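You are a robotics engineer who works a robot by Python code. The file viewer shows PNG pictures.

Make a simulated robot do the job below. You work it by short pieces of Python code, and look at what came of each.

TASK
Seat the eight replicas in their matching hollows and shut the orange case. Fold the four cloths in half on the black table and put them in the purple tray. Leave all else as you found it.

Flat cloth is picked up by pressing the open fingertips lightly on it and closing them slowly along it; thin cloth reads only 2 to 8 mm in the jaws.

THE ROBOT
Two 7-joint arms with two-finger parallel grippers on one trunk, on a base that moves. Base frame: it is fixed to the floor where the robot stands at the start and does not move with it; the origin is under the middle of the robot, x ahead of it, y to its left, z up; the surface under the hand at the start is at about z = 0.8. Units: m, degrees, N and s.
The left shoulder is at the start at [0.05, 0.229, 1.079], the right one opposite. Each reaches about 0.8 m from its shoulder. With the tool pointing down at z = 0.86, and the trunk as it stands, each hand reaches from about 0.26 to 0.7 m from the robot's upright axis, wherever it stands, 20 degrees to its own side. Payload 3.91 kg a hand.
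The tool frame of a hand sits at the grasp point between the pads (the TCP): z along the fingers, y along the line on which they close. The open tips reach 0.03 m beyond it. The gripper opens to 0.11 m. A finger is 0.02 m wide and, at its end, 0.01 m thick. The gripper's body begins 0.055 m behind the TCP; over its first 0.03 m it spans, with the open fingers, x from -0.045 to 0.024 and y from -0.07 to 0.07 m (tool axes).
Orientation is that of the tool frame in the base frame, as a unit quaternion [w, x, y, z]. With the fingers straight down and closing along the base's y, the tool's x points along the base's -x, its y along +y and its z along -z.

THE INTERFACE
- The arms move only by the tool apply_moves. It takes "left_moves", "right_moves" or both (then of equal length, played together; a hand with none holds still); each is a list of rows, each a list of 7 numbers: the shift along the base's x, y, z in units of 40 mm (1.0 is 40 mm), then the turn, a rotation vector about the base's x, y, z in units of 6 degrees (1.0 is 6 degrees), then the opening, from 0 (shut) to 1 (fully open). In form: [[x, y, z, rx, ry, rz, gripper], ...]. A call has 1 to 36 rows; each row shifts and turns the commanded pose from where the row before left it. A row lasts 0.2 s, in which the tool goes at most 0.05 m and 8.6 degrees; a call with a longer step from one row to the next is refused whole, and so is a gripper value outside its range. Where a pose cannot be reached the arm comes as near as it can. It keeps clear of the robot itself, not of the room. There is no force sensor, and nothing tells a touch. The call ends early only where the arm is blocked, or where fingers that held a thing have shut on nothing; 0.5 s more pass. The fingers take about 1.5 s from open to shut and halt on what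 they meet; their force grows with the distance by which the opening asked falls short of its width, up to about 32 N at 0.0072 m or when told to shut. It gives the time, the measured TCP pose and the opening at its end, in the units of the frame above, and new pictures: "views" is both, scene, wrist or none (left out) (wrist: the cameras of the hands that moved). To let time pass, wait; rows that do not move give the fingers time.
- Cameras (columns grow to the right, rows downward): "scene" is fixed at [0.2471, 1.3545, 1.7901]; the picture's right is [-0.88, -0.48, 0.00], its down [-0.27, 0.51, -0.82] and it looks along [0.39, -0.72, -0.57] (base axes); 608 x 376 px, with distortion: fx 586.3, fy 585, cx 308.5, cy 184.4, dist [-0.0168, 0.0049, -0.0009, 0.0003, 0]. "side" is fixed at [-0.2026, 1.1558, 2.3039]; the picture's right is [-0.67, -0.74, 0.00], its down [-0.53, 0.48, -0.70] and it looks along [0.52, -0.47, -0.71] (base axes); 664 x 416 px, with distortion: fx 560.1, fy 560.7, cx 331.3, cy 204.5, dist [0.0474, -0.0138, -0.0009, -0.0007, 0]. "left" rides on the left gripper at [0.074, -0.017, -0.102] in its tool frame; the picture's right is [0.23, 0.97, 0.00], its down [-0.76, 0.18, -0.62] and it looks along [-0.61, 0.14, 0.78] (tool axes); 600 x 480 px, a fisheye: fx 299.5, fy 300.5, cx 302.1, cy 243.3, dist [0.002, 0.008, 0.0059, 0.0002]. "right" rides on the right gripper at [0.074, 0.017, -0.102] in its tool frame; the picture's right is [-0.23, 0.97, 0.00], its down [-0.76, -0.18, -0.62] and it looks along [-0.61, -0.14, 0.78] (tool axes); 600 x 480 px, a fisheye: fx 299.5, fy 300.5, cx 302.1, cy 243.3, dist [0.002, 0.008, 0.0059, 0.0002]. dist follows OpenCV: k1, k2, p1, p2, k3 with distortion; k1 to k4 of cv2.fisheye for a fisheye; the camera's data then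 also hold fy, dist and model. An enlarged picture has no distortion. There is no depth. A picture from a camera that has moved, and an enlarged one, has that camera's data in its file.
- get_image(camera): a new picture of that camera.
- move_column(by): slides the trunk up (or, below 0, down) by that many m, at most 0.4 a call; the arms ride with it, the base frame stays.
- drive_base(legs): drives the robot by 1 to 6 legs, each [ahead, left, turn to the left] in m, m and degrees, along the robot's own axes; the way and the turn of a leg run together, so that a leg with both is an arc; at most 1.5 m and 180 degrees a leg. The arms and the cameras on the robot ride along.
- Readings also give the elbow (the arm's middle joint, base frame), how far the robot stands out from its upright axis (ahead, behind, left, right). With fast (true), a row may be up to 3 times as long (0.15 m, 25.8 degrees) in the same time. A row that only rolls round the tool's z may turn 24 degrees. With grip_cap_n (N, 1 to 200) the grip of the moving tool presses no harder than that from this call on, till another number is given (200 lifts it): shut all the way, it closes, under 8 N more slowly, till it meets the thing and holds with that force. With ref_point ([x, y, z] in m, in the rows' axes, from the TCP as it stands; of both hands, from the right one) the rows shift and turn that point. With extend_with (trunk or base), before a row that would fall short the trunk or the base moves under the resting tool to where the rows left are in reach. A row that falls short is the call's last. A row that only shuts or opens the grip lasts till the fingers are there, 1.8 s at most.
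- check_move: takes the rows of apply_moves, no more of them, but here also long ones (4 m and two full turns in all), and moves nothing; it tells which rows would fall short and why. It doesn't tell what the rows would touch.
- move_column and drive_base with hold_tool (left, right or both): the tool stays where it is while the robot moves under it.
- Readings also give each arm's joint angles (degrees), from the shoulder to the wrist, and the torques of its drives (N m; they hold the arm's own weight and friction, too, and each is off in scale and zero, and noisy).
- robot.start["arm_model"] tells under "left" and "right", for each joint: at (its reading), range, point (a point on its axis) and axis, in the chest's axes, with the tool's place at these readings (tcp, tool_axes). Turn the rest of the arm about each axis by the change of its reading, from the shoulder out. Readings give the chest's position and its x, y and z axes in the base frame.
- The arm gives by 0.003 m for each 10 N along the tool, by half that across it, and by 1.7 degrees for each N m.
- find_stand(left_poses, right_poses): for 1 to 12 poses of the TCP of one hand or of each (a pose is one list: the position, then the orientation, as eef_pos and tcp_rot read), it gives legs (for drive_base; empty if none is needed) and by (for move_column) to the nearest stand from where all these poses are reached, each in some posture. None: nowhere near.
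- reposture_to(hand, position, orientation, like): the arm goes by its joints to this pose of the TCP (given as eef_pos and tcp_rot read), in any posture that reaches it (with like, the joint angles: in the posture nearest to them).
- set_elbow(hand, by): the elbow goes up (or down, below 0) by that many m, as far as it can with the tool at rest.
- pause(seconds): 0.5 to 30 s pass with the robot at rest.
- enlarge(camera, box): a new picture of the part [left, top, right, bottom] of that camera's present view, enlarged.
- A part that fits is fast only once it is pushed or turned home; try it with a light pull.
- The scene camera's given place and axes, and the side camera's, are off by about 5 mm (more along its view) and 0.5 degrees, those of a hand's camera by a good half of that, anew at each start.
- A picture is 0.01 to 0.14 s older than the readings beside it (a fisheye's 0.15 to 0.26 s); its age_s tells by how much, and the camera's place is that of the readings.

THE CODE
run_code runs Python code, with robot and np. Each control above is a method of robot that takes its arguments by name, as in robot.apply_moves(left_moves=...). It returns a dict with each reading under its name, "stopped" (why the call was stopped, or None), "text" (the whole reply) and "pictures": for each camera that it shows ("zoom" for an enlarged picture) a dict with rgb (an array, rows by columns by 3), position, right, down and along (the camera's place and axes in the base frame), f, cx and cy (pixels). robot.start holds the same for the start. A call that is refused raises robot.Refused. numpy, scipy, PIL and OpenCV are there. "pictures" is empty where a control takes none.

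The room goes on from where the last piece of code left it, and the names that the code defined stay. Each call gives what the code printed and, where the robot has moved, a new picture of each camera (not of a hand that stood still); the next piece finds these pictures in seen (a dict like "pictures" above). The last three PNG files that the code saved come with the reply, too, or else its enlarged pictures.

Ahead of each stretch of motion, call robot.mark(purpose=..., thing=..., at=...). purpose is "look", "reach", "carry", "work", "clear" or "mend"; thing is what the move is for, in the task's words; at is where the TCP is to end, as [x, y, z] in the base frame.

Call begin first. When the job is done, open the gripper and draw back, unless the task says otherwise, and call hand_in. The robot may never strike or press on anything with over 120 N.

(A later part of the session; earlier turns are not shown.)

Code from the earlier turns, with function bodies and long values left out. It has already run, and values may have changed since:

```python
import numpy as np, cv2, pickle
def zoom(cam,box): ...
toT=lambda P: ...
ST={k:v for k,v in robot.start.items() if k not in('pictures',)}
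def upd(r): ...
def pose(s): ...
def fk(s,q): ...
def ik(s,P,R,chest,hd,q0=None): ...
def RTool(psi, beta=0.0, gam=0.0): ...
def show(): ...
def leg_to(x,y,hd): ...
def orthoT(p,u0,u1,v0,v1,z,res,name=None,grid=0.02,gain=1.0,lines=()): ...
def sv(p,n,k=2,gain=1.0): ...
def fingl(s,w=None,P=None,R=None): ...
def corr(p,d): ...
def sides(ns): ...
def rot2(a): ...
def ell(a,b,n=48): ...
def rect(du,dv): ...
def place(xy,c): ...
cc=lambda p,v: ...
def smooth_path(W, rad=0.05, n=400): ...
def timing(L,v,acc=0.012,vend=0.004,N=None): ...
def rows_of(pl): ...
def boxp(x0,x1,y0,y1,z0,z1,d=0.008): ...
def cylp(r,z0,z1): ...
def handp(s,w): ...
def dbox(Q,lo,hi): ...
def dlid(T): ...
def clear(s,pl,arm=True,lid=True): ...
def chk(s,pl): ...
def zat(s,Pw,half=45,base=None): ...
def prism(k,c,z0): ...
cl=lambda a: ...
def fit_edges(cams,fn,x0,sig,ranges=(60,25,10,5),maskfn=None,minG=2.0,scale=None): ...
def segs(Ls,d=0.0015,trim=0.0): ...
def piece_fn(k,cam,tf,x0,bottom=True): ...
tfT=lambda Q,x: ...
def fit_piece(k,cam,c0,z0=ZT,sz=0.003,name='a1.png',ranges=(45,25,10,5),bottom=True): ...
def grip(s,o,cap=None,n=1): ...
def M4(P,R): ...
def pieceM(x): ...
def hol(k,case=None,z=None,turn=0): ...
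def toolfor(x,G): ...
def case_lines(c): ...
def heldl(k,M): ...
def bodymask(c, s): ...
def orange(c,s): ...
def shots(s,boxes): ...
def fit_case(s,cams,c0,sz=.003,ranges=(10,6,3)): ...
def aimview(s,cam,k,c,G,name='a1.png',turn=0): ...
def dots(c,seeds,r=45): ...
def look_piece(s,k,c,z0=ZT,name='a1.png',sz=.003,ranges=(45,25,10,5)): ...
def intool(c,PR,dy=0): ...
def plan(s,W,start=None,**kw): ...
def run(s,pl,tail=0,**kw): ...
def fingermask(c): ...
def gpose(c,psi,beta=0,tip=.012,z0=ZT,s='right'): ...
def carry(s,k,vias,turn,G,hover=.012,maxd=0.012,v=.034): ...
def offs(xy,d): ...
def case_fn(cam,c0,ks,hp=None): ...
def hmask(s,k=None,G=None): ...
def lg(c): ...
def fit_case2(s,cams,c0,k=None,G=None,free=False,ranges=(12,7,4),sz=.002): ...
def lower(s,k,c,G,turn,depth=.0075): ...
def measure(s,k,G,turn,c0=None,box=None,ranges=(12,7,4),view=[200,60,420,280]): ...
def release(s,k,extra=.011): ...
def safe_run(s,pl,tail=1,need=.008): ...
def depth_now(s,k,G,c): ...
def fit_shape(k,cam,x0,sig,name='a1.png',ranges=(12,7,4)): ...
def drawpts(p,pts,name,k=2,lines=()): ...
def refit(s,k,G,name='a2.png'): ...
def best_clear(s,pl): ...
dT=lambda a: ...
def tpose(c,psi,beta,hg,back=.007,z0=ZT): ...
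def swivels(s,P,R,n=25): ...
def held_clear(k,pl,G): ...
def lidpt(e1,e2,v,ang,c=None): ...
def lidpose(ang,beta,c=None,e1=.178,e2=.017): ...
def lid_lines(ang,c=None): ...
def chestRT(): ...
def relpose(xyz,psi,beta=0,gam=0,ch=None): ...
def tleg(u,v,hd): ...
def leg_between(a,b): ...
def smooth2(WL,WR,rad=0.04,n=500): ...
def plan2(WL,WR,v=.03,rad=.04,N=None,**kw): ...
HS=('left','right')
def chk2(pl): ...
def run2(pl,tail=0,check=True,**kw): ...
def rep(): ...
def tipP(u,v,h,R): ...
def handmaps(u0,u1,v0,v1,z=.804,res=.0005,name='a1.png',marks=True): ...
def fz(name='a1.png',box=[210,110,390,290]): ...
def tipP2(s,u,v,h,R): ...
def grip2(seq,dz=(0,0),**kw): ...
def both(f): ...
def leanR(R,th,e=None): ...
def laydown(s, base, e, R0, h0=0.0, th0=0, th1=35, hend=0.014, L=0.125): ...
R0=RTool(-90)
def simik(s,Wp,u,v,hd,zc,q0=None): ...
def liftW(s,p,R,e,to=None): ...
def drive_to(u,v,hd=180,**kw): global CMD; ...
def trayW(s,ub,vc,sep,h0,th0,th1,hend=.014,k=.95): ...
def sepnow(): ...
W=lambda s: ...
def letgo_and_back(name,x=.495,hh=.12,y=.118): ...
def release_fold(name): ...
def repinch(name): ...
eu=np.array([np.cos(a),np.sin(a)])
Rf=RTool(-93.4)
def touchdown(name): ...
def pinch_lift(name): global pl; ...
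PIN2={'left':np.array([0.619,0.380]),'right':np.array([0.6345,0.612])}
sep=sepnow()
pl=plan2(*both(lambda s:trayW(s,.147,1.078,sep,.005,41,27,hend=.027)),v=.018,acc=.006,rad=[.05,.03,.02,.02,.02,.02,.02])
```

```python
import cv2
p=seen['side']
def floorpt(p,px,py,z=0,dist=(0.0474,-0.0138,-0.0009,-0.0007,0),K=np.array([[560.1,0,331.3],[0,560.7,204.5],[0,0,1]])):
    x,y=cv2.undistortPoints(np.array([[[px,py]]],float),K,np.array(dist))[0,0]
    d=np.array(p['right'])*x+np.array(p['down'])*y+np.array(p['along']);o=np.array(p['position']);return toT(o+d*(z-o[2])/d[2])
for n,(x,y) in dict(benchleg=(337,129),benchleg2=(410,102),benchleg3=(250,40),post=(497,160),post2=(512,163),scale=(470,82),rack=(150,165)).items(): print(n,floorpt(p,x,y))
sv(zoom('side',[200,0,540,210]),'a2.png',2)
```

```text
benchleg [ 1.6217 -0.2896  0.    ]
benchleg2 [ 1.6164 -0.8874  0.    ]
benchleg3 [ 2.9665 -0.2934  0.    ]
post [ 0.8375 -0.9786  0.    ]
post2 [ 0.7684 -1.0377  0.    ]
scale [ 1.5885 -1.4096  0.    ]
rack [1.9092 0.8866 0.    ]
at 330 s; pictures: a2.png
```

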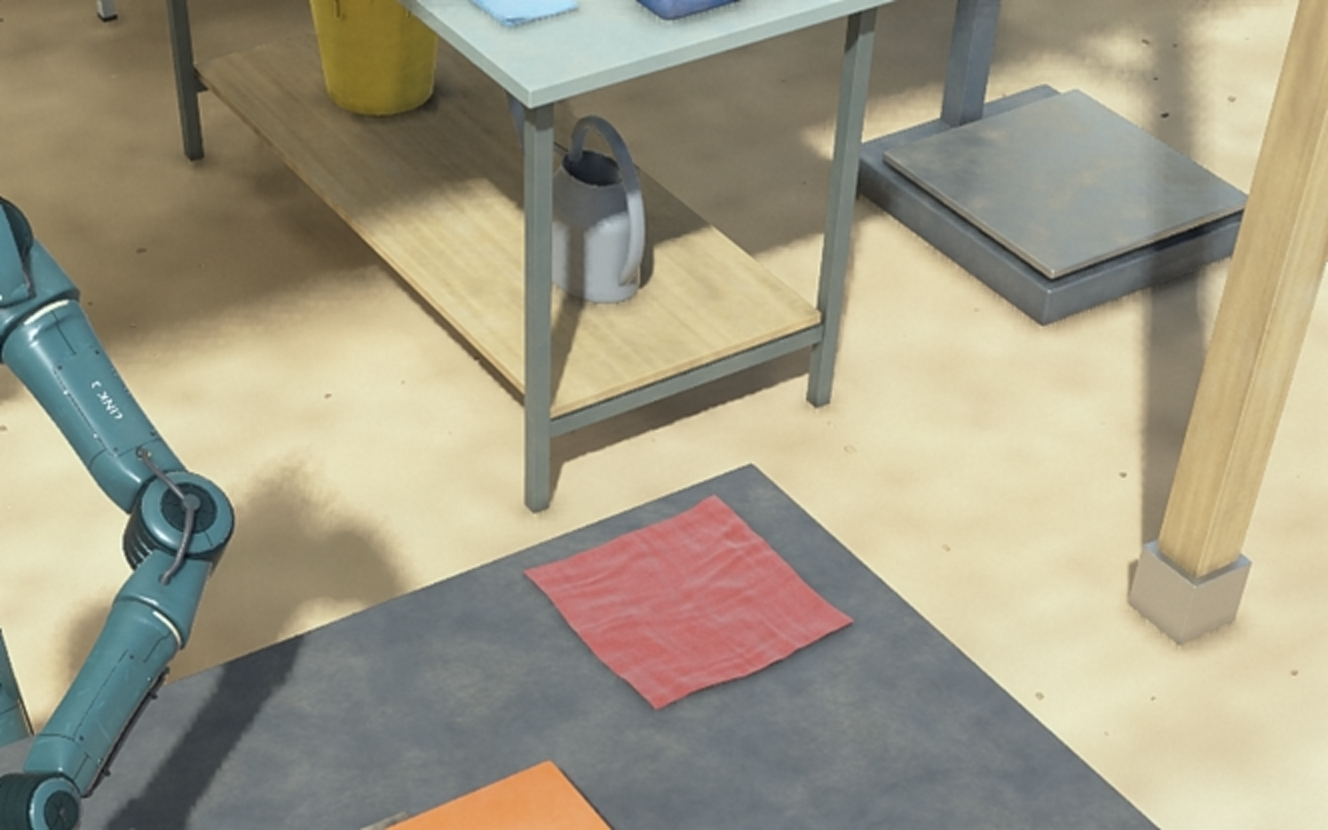

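```python
letgo_and_back('green cloth')
robot.mark(purpose='reach',thing='red cloth',at=list(tipP2('right',.53,.316,.12,R0)))
drive_to(1.028,.21,180.5)
sv(zoom('scene',[60,220,300,376]),'a2.png',2)
handmaps(.36,.72,.02,.40,z=.804,res=.0007)
```

```text
None
l T [0.2803 0.9614 0.8519] err [ 0.4 -0.6  0.3] open 0.0165 q [  59   16  -80   66 -141   63  151] tq [13.24, -0.2, 5.64, 2.42, -0.36, -0.24, 0.0]
r T [0.2806 1.1929 0.8606] err [ 0.8 -1.1  0.6] open 0.0162 q [  83   19 -122   67 -112   40  -26] tq [15.96, 0.53, 5.22, -1.38, -0.25, -0.16, -0.09]
l T [0.3852 0.9311 0.943 ] err [ 1.  -1.5 -0. ] open 0.0389 q [  64   27  -73   86 -113   93  145] tq [13.06, -0.09, 6.44, 1.94, -0.03, -0.03, 0.0]
r T [0.4003 1.167  0.952 ] err [ 0.8 -1.2  0.6] open 0.0393 q [  95   26 -116   88  -84   66  -30] tq [13.97, 0.46, 5.82, -1.32, -0.02, -0.05, -0.09]
base [1.0224 0.2337] 179.5 None t 340.5
l T [0.5213 0.1269 0.9431] err [0. 0. 0.] open 0.0389 q [  64   27  -73   86 -113   93  145] tq [12.51, 0.25, 6.33, 2.01, -0.04, 0.03, 0.0]
r T [0.5251 0.3627 0.9516] err [0. 0. 0.] open 0.0393 q [  95   26 -116   88  -84   66  -30] tq [14.95, 0.21, 5.88, -0.88, -0.07, -0.01, -0.07]
at 341 s; pictures: scene, right, left, side, a2.png, a1.png
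```

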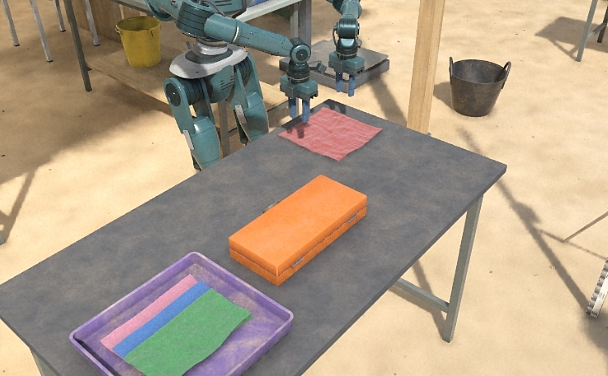

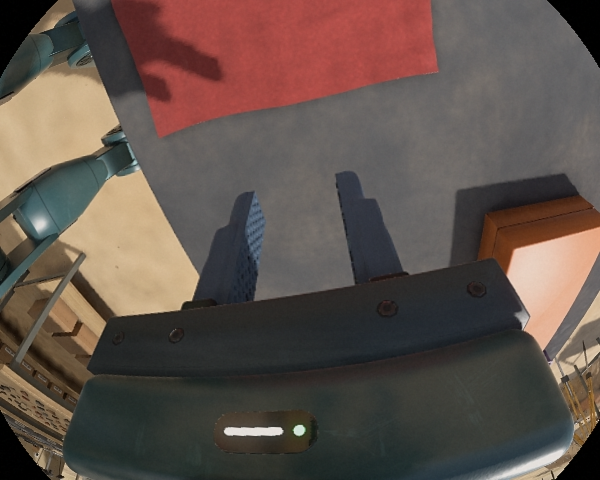

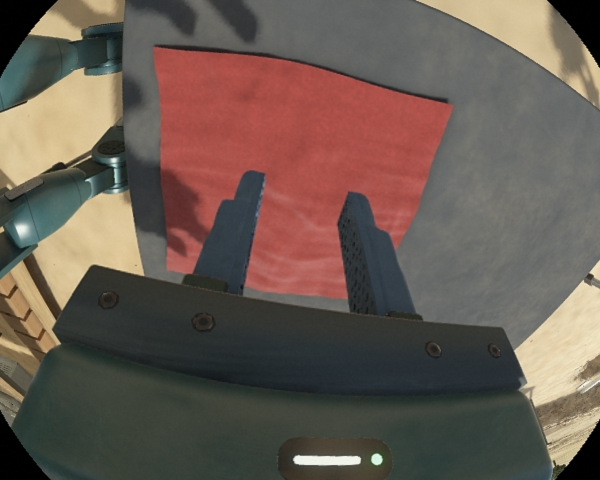

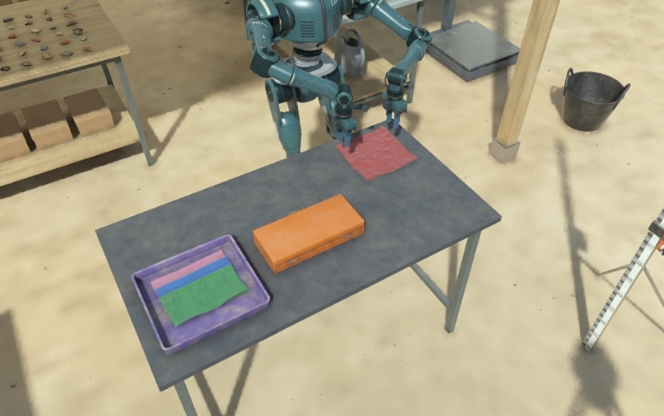

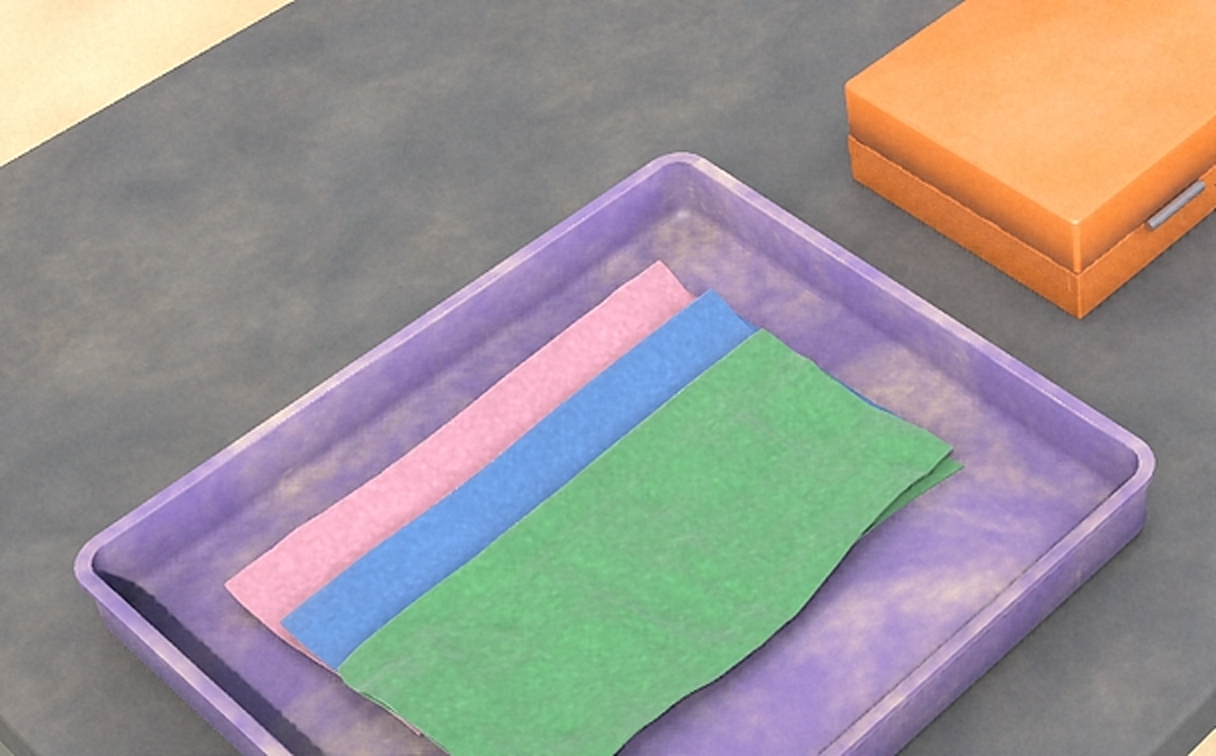

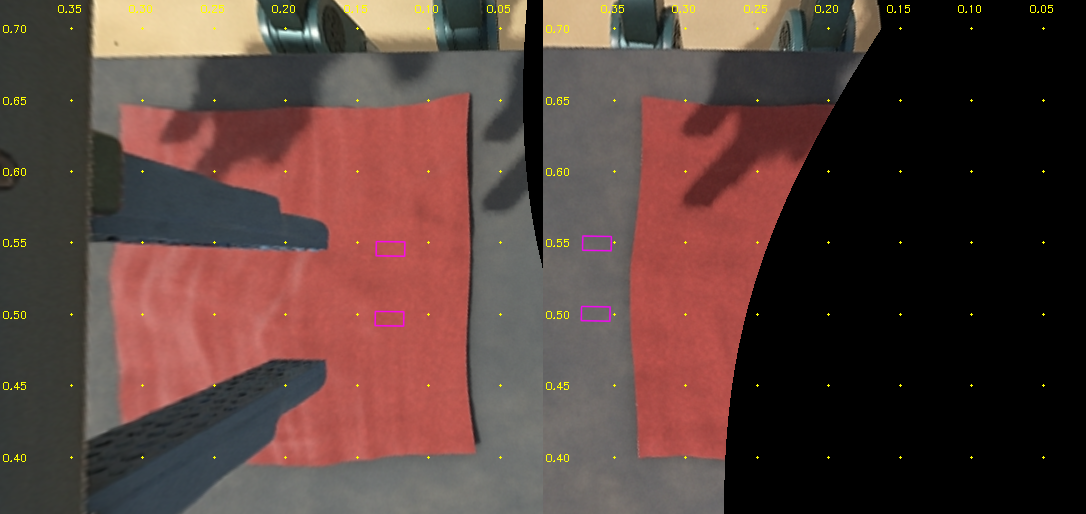

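```python
PIN={'left':np.array([0.529,0.088]),'right':np.array([0.5265,0.3215])}
a=np.radians(0.7);eu=np.array([np.cos(a),np.sin(a)]);Rf=RTool(-89.3)
touchdown('red cloth')
handmaps(.38,.70,.03,.38,res=.0007)
```

```text
l T [0.5295 0.0877 0.8243] err [ 0.5 -0.3  2.8] open 0.0389 q [  54   29  -77   78 -120   78  139] tq [9.75, 0.21, 4.65, 1.45, 0.07, -0.32, -0.07]
r T [0.5265 0.322  0.8325] err [0.  0.5 2.6] open 0.0393 q [  80   14 -119   72  -90   57  -31] tq [12.39, -0.93, 4.53, -0.61, -0.08, -0.25, -0.12]
at 343 s; pictures: scene, right, left, side, a1.png
```

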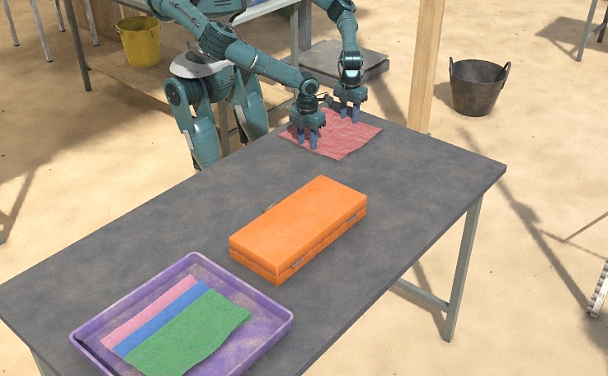

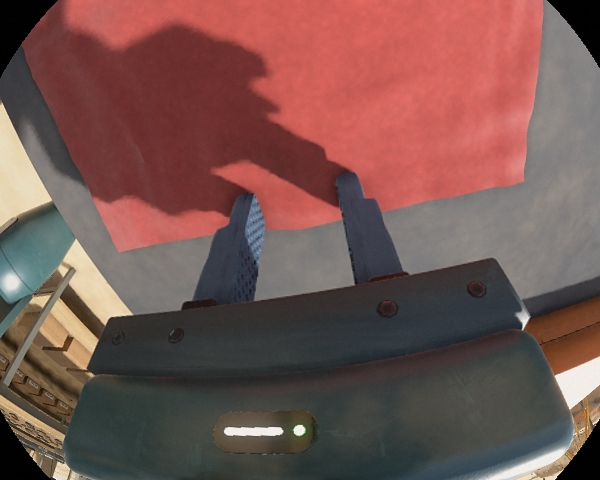

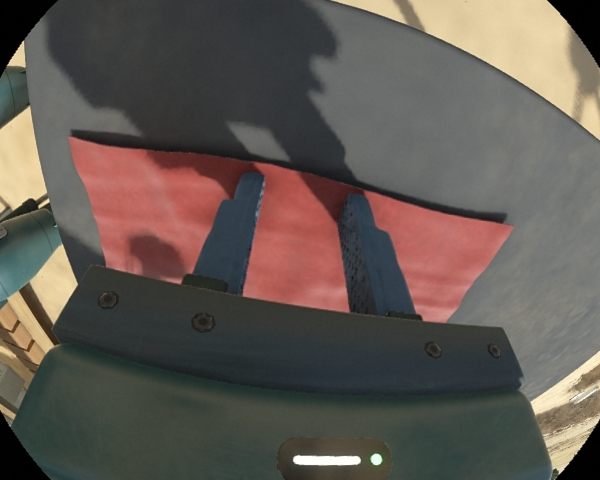

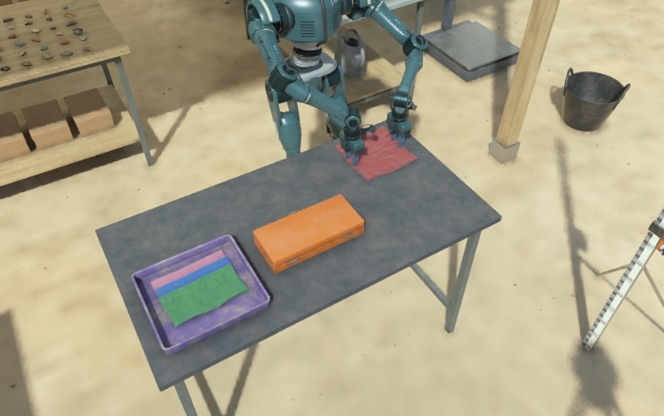

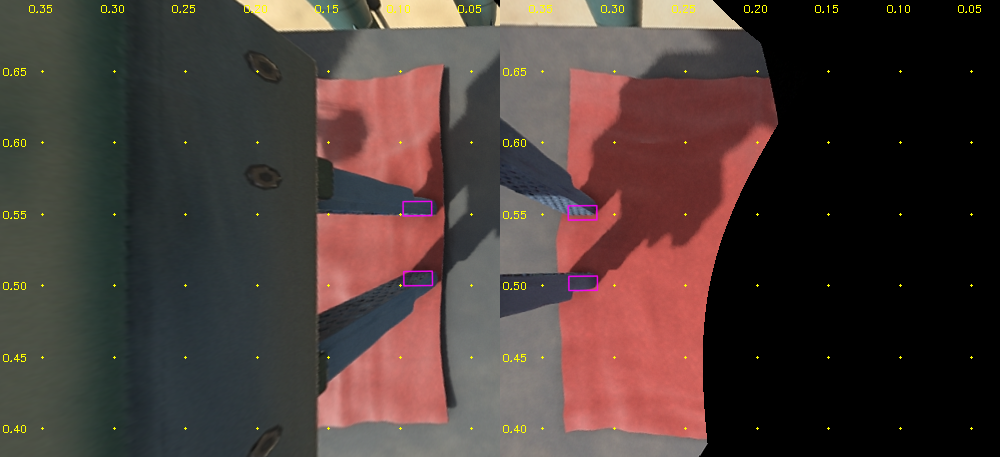

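```python
pinch_lift('red cloth')
sv(zoom('scene',[240,50,440,200]),'a1.png',2)
```

```text
None
l T [0.5281 0.0888 0.8243] err [-0.9  0.8  2.8] open 0.0023 q [  54   29  -77   78 -120   79  140] tq [9.57, 1.09, 4.1, 1.74, 0.04, 0.05, -0.07]
r T [0.5256 0.321  0.8325] err [-0.9 -0.5  2.6] open 0.0023 q [  80   14 -119   72  -90   57  -31] tq [12.15, 0.22, 3.68, -0.14, 0.0, 0.04, -0.08]
l T [0.494  0.0874 0.9577] err [-0.  -0.2 -0.3] open 0.0023 q [  66   30  -71   82 -111   93  139] tq [13.17, 1.34, 6.19, 1.54, -0.31, 0.27, -0.01]
r T [0.491  0.3205 0.9667] err [-0.5 -0.5  0.3] open 0.0023 q [  93   17 -112   75  -81   70  -35] tq [15.67, 0.56, 5.2, -1.62, -0.23, 0.38, -0.01]
ok 26
at 350 s; pictures: scene, right, left, side, a1.png
```

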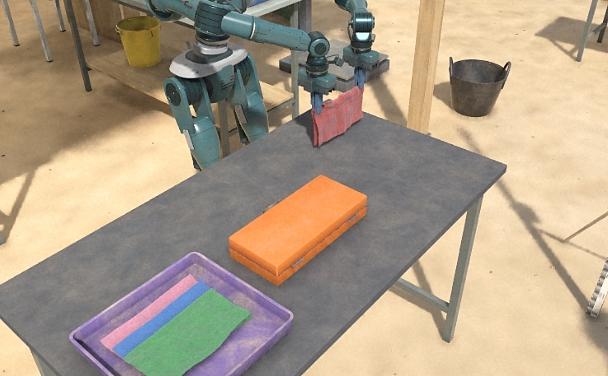

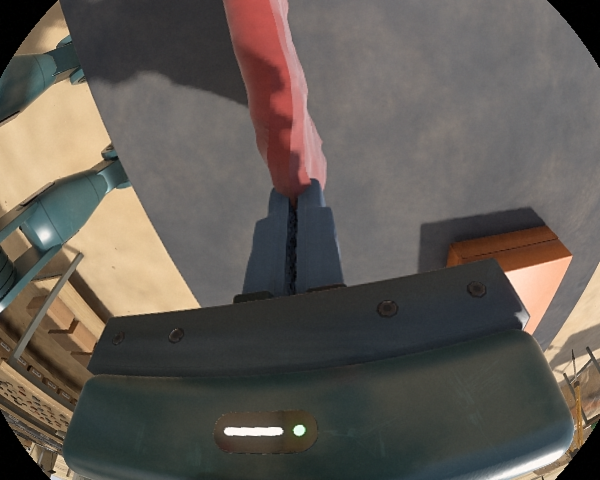

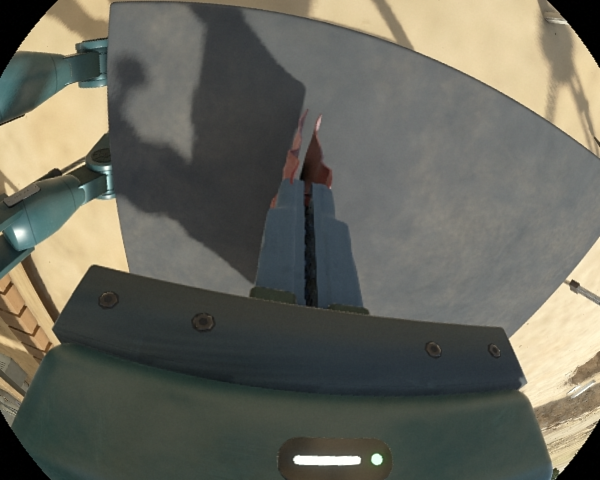

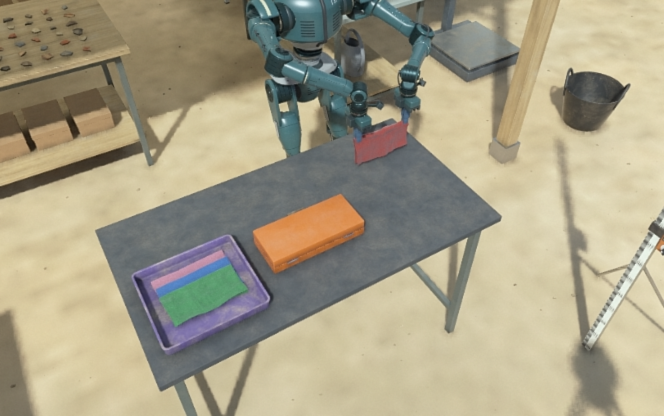

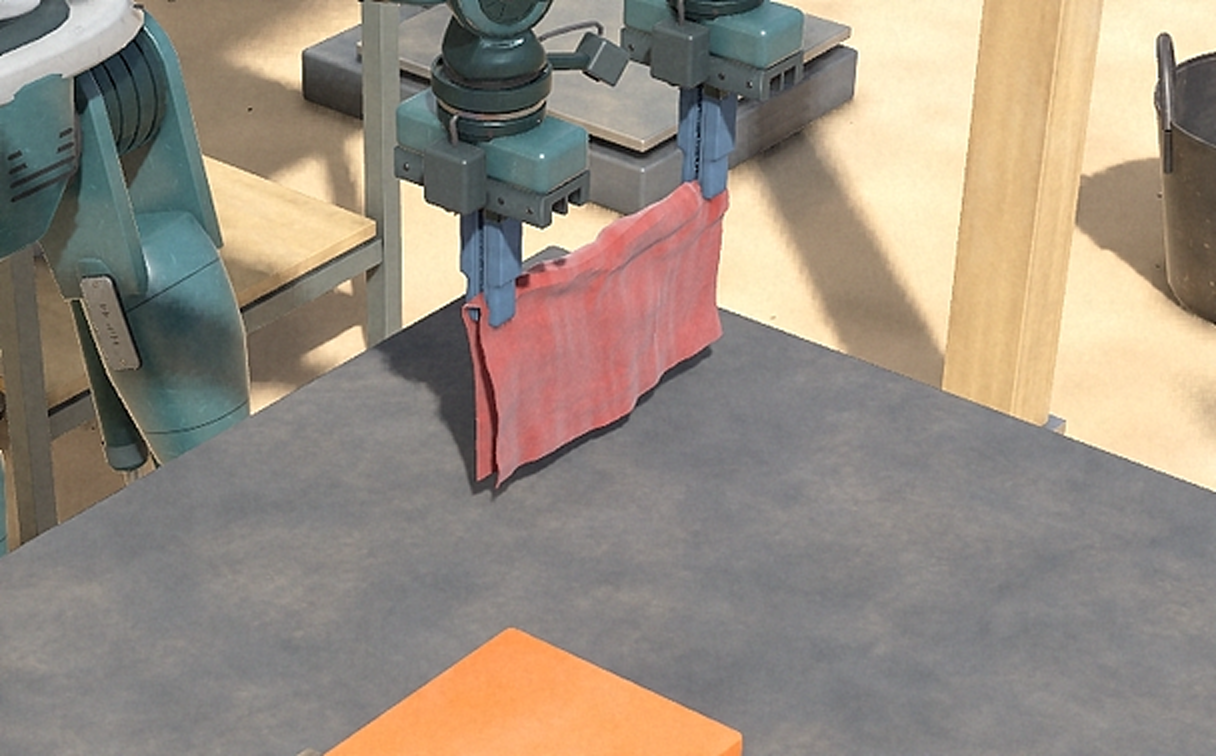

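```python
robot.mark(purpose='work',thing='red cloth',at=list(pl['right'][0][-1,:3]))
run2(pl)
sv(zoom('scene',[240,50,440,200]),'a1.png',2)
```

```text
l T [0.6328 0.0897 0.8337] err [ 0.2  0.5 -0.2] open 0.0023 q [  41   44  -84  116 -160   75  171] tq [7.63, 2.65, 4.72, 2.89, -0.47, 0.44, 0.0]
r T [0.6299 0.3221 0.8423] err [-0.2 -0.7  0. ] open 0.0023 q [  82   20 -129  112 -146   64   26] tq [10.92, 0.75, 4.06, 0.78, -0.15, 0.76, -0.07]
at 354 s; pictures: scene, right, left, side, a1.png
```

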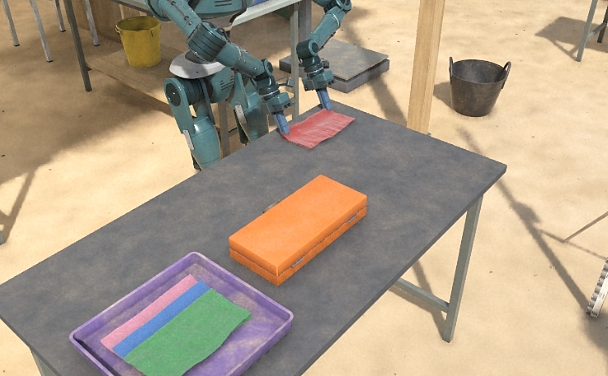

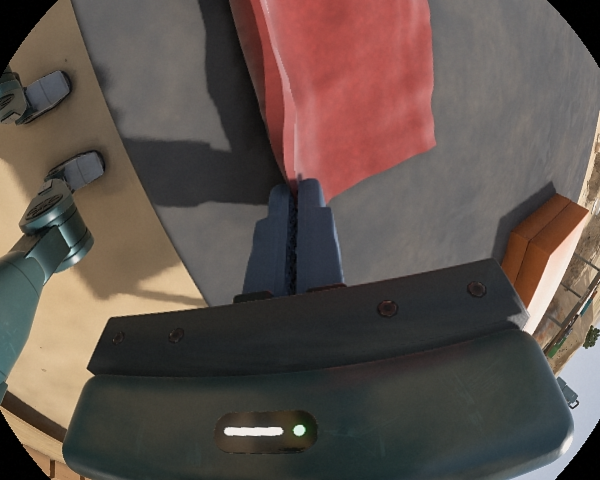

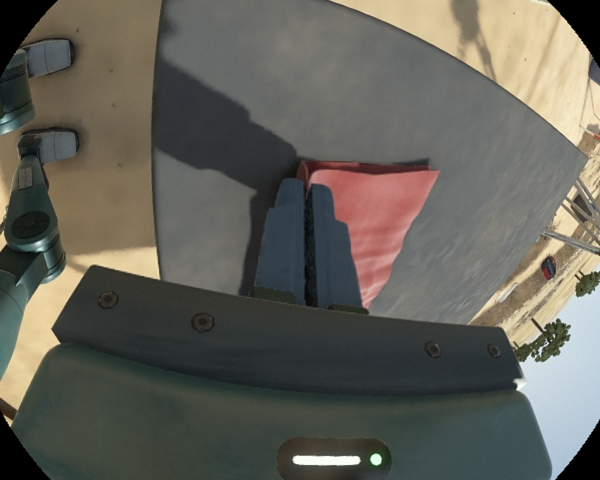

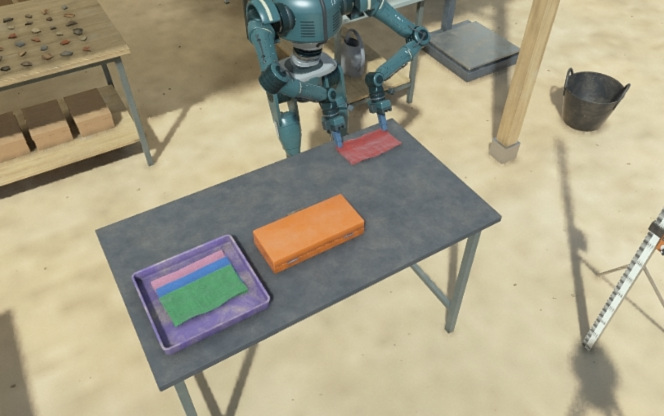

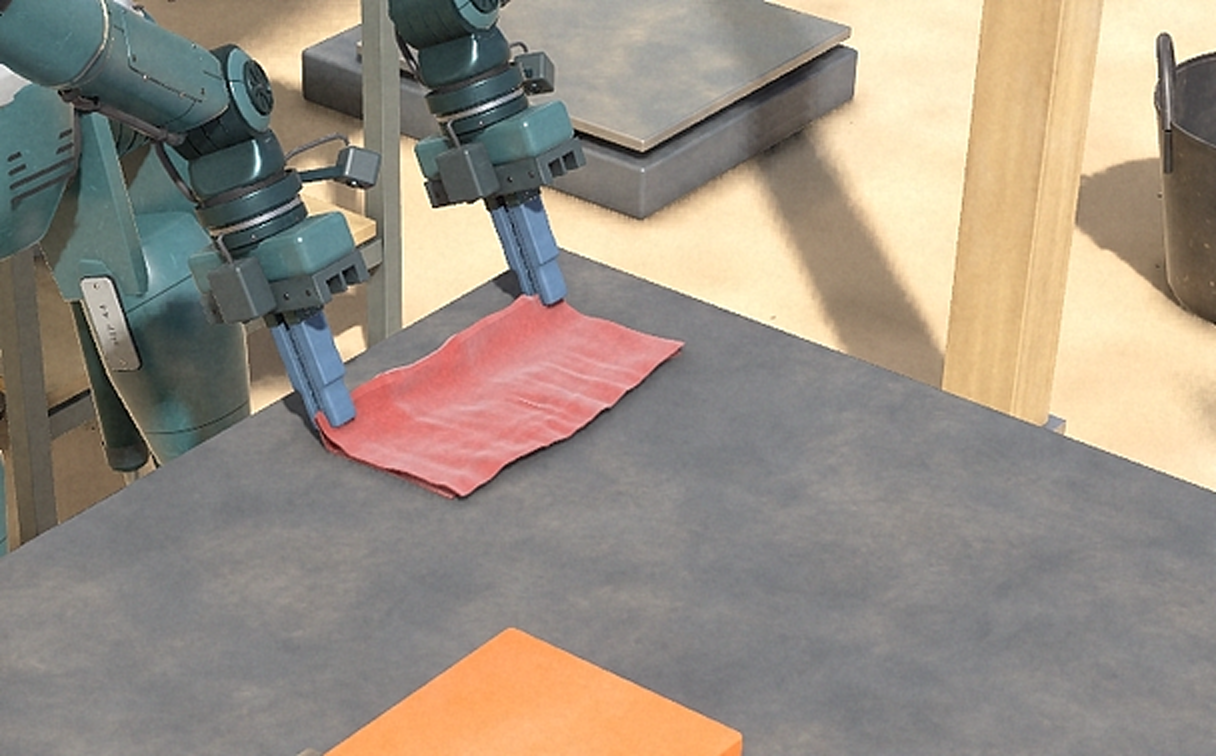

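```python
release_fold('red cloth')
handmaps(.44,.70,.03,.38,z=.806,res=.0007)
sv(zoom('scene',[240,50,440,200]),'a2.png',2)
```

```text
None
l T [0.6325 0.0889 0.8334] err [-0.  -0.4 -0.5] open 0.0162 q [  41   44  -84  116 -160   75  171] tq [7.85, 1.56, 5.03, 3.82, -0.43, -0.09, 0.01]
r T [0.6299 0.3224 0.8421] err [-0.1 -0.4 -0.2] open 0.0162 q [  82   20 -129  112 -146   64   26] tq [11.1, 0.86, 5.09, 1.38, -0.47, 0.21, 0.01]
l T [0.6236 0.0891 0.8726] err [-0.1 -0.  -0.3] open 0.0403 q [  50   41  -77  110 -127   85  158] tq [9.05, 1.74, 5.66, 3.11, -0.12, -0.07, 0.01]
r T [0.6213 0.3222 0.8817] err [ 0.1 -0.5  0.4] open 0.0403 q [  90   22 -124  105 -106   57   -2] tq [12.87, 0.66, 5.43, 0.38, -0.16, -0.05, -0.02]
at 357 s; pictures: scene, right, left, side, a1.png, a2.png
```

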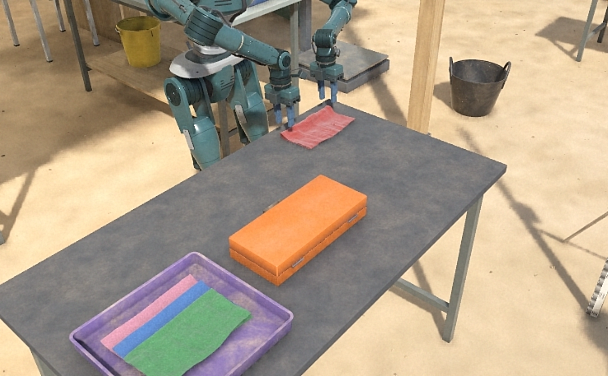

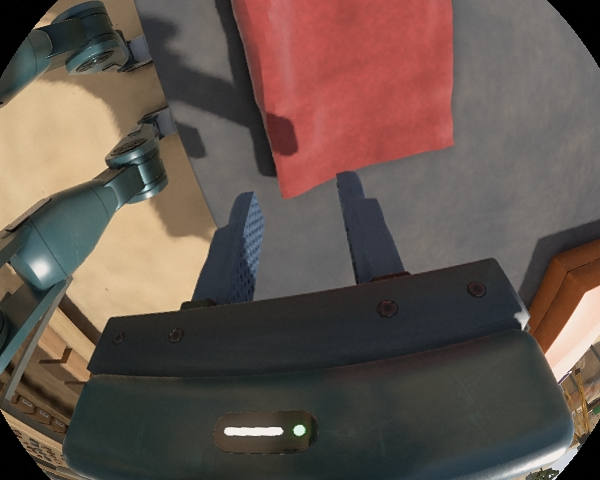

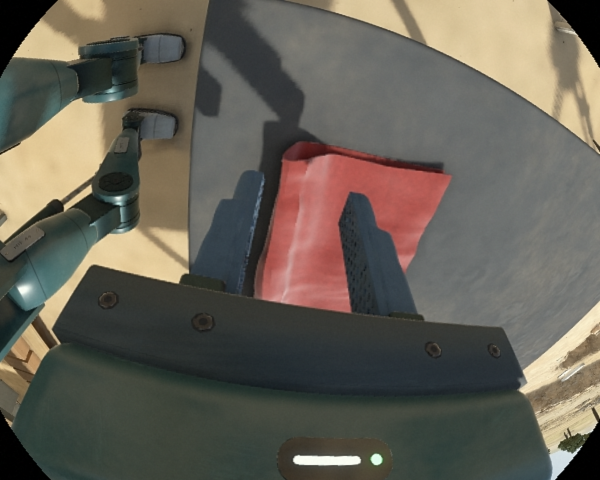

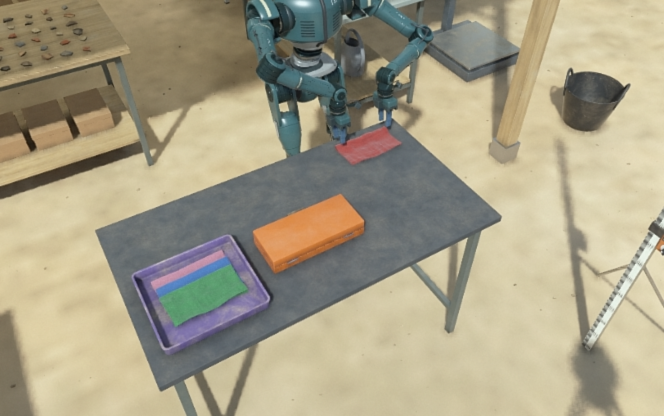

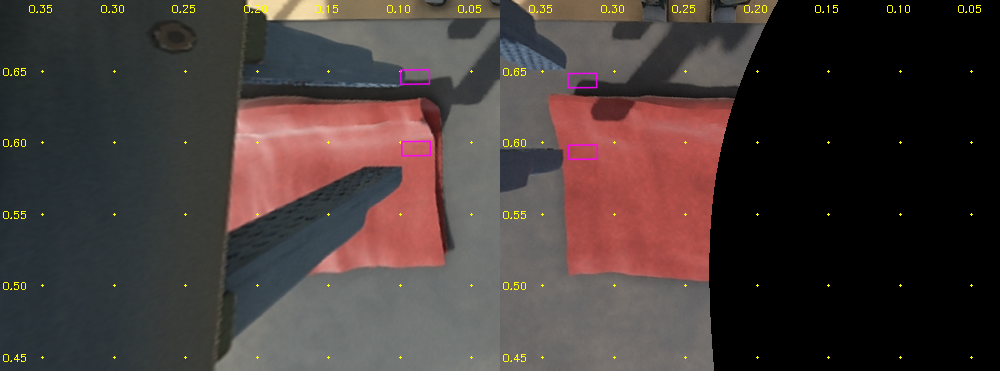

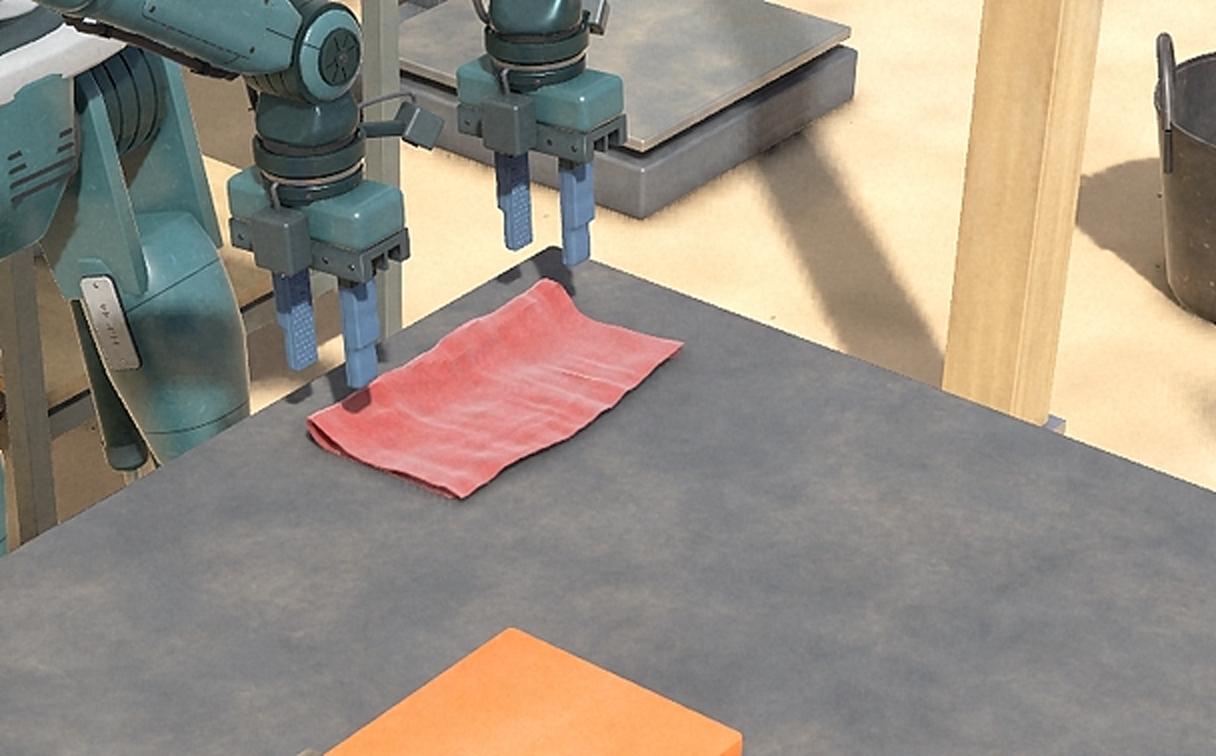

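```python
PIN2={'left':np.array([0.621,0.089]),'right':np.array([0.622,0.3225])}
repinch('red cloth')
sv(zoom('scene',[240,50,440,200]),'a1.png',2)
if min(ST['left_opening'],ST['right_opening'])>.0015:
    sep=sepnow()
    robot.mark(purpose='carry',thing='red cloth',at=list(trayW('right',.113,1.078,sep,.005,45,30,hend=.027)[-1][0]))
    run2(plan2(*both(lambda s:[(tipP2(s,*(PIN2[s]+eu*a),b,Rf),Rf,0) for a,b in((-.004,.03),(-.03,.08),(-.075,.125),(-.095,.20))]),v=.022,acc=.006))
    sv(zoom('scene',[240,20,440,170]),'a2.png',2)
    for st in((.885,1.0,176),(.885,1.015,176)):
      for s in HS:
        o=simik(s,trayW(s,.113,1.078,sep,.005,45,30,hend=.027),*st,1.249)
        print(s,'err',o[:,7:].max(0).round(4),'min',o[:,:7].min(0).round(),'max',o[:,:7].max(0).round())
```

```text
l T [0.621  0.0887 0.8259] err [-0.  -0.3  2.9] open 0.031 q [  47   38  -78  101 -126   81  153] tq [7.2, 1.79, 3.93, 1.66, -0.1, -0.57, 0.01]
r T [0.6224 0.3221 0.8331] err [ 0.4 -0.4  1.7] open 0.0314 q [  84   19 -126   96 -102   53   -8] tq [11.05, -0.51, 4.36, 0.17, -0.08, -0.23, -0.06]
None
l T [0.6198 0.0891 0.8259] err [-1.2  0.1  2.9] open 0.003 q [  47   38  -78  100 -126   81  153] tq [6.62, 1.64, 3.31, 2.55, 0.59, 0.2, 0.02]
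r T [0.6228 0.3218 0.8331] err [ 0.8 -0.7  1.7] open 0.0023 q [  84   19 -126   96 -102   54   -8] tq [11.83, 0.04, 4.12, 0.27, -0.13, 0.02, -0.06]
l T [0.526  0.0876 1.0232] err [ 0.  -0.3  0.2] open 0.003 q [  69   34  -67   94 -107  102  146] tq [12.65, 0.65, 6.19, 1.31, 0.02, 0.15, 0.02]
r T [0.5273 0.3212 1.0318] err [ 0.3 -0.1  0.4] open 0.0023 q [ 103   22 -112   88  -77   73  -28] tq [15.04, 0.93, 5.21, -1.14, -0.06, 0.1, 0.03]
left err [0.0002] min [  61.    3.  -83.   37. -146.   45.  140.] max [  75.   12.  -75.   59. -128.   76.  153.]
right err [0.0002] min [  80.    9. -124.   37. -114.   27.  -50.] max [  95.   19. -115.   59.  -90.   53.  -27.]
left err [0.0002] min [  60.    6.  -83.   40. -147.   46.  140.] max [  74.   15.  -75.   61. -127.   76.  152.]
right err [0.0002] min [  80.    7. -124.   37. -115.   28.  -48.] max [  95.   17. -115.   59.  -90.   53.  -25.]
at 370 s; pictures: scene, right, left, side, a1.png, a2.png
```

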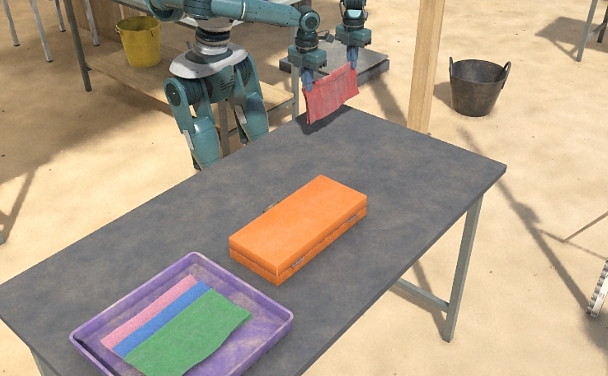

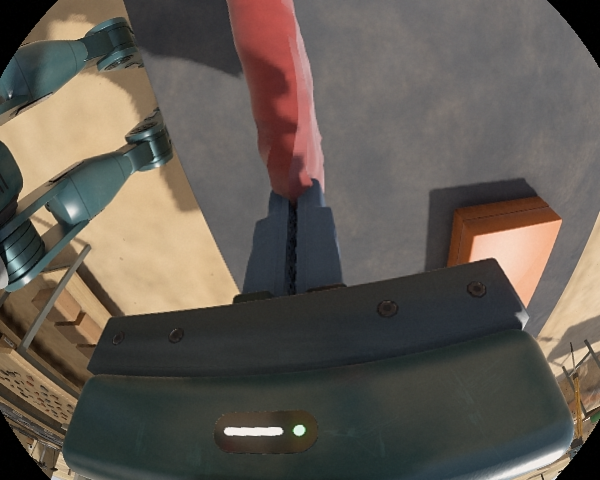

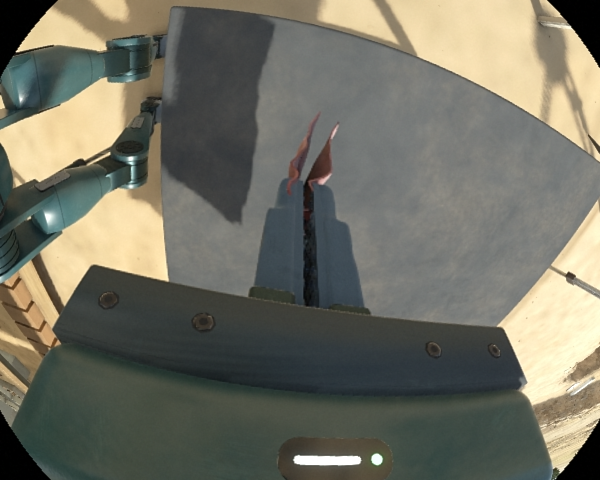

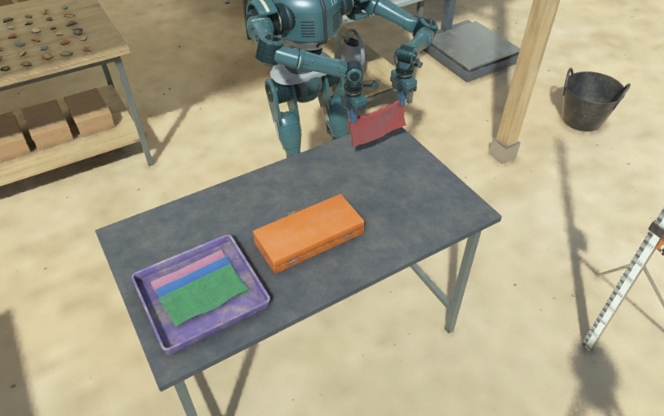

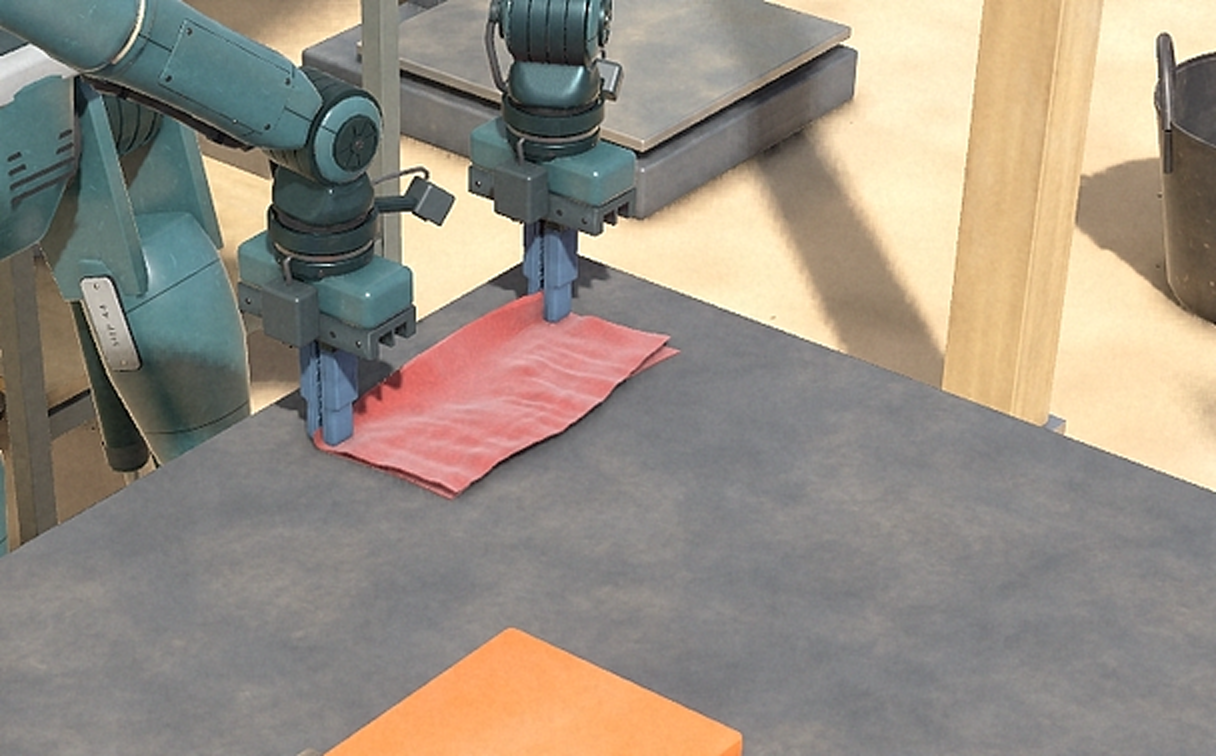

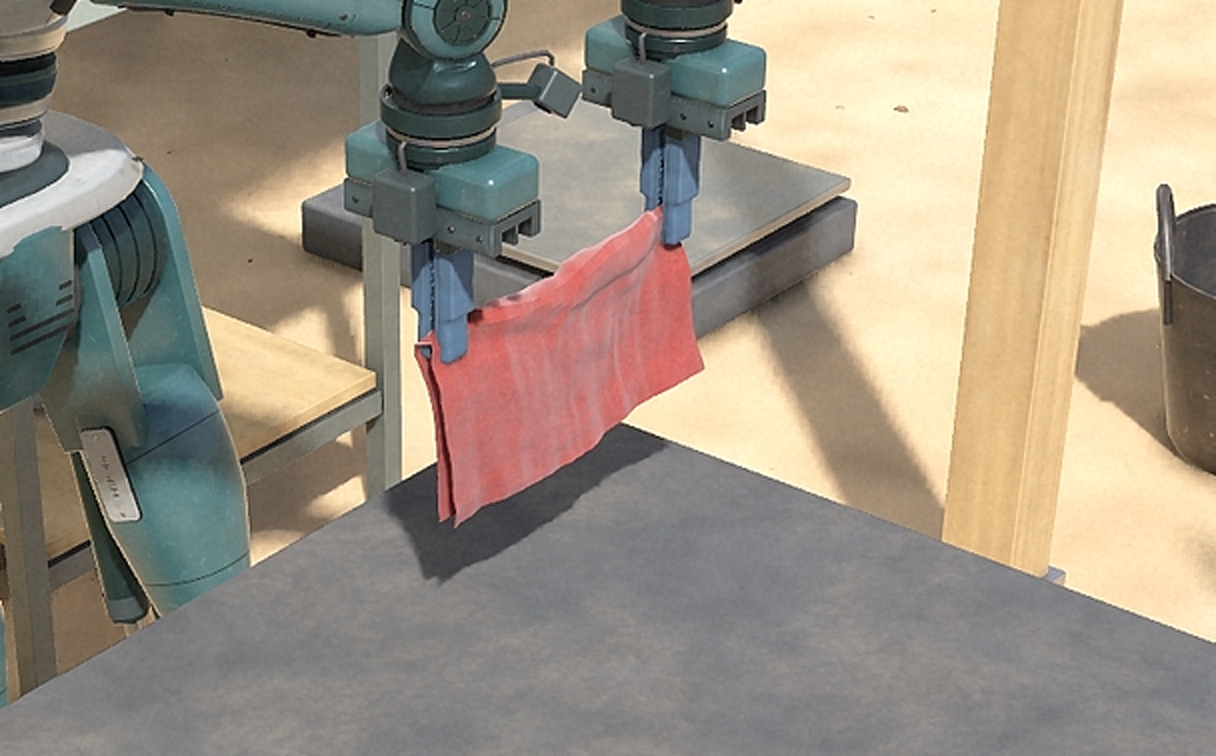

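```python
drive_to(.886,.985,176)
sep=sepnow()
pl=plan2(*both(lambda s:trayW(s,.113,1.078,sep,.005,45,30,hend=.027)),v=.018,acc=.006,rad=[.05,.03,.02,.02,.02,.02,.02])
print(chk2(pl),len(pl['left'][0]))
handmaps(.05,.45,.88,1.28,z=.81,res=.001,marks=False)
```

```text
base [0.8848 1.0046] 175.8 None t 377.4
l T [0.3808 0.8835 1.0224] err [0. 0. 0.] open 0.003 q [  69   34  -67   94 -107  102  146] tq [12.22, 1.1, 6.46, 1.75, -0.04, 0.05, 0.0]
r T [0.3954 1.1164 1.0314] err [0. 0. 0.] open 0.0023 q [ 103   22 -112   88  -77   73  -28] tq [14.6, 0.18, 5.69, -1.23, -0.06, 0.05, -0.06]
True 29
at 377 s; pictures: scene, right, left, side, a1.png
```

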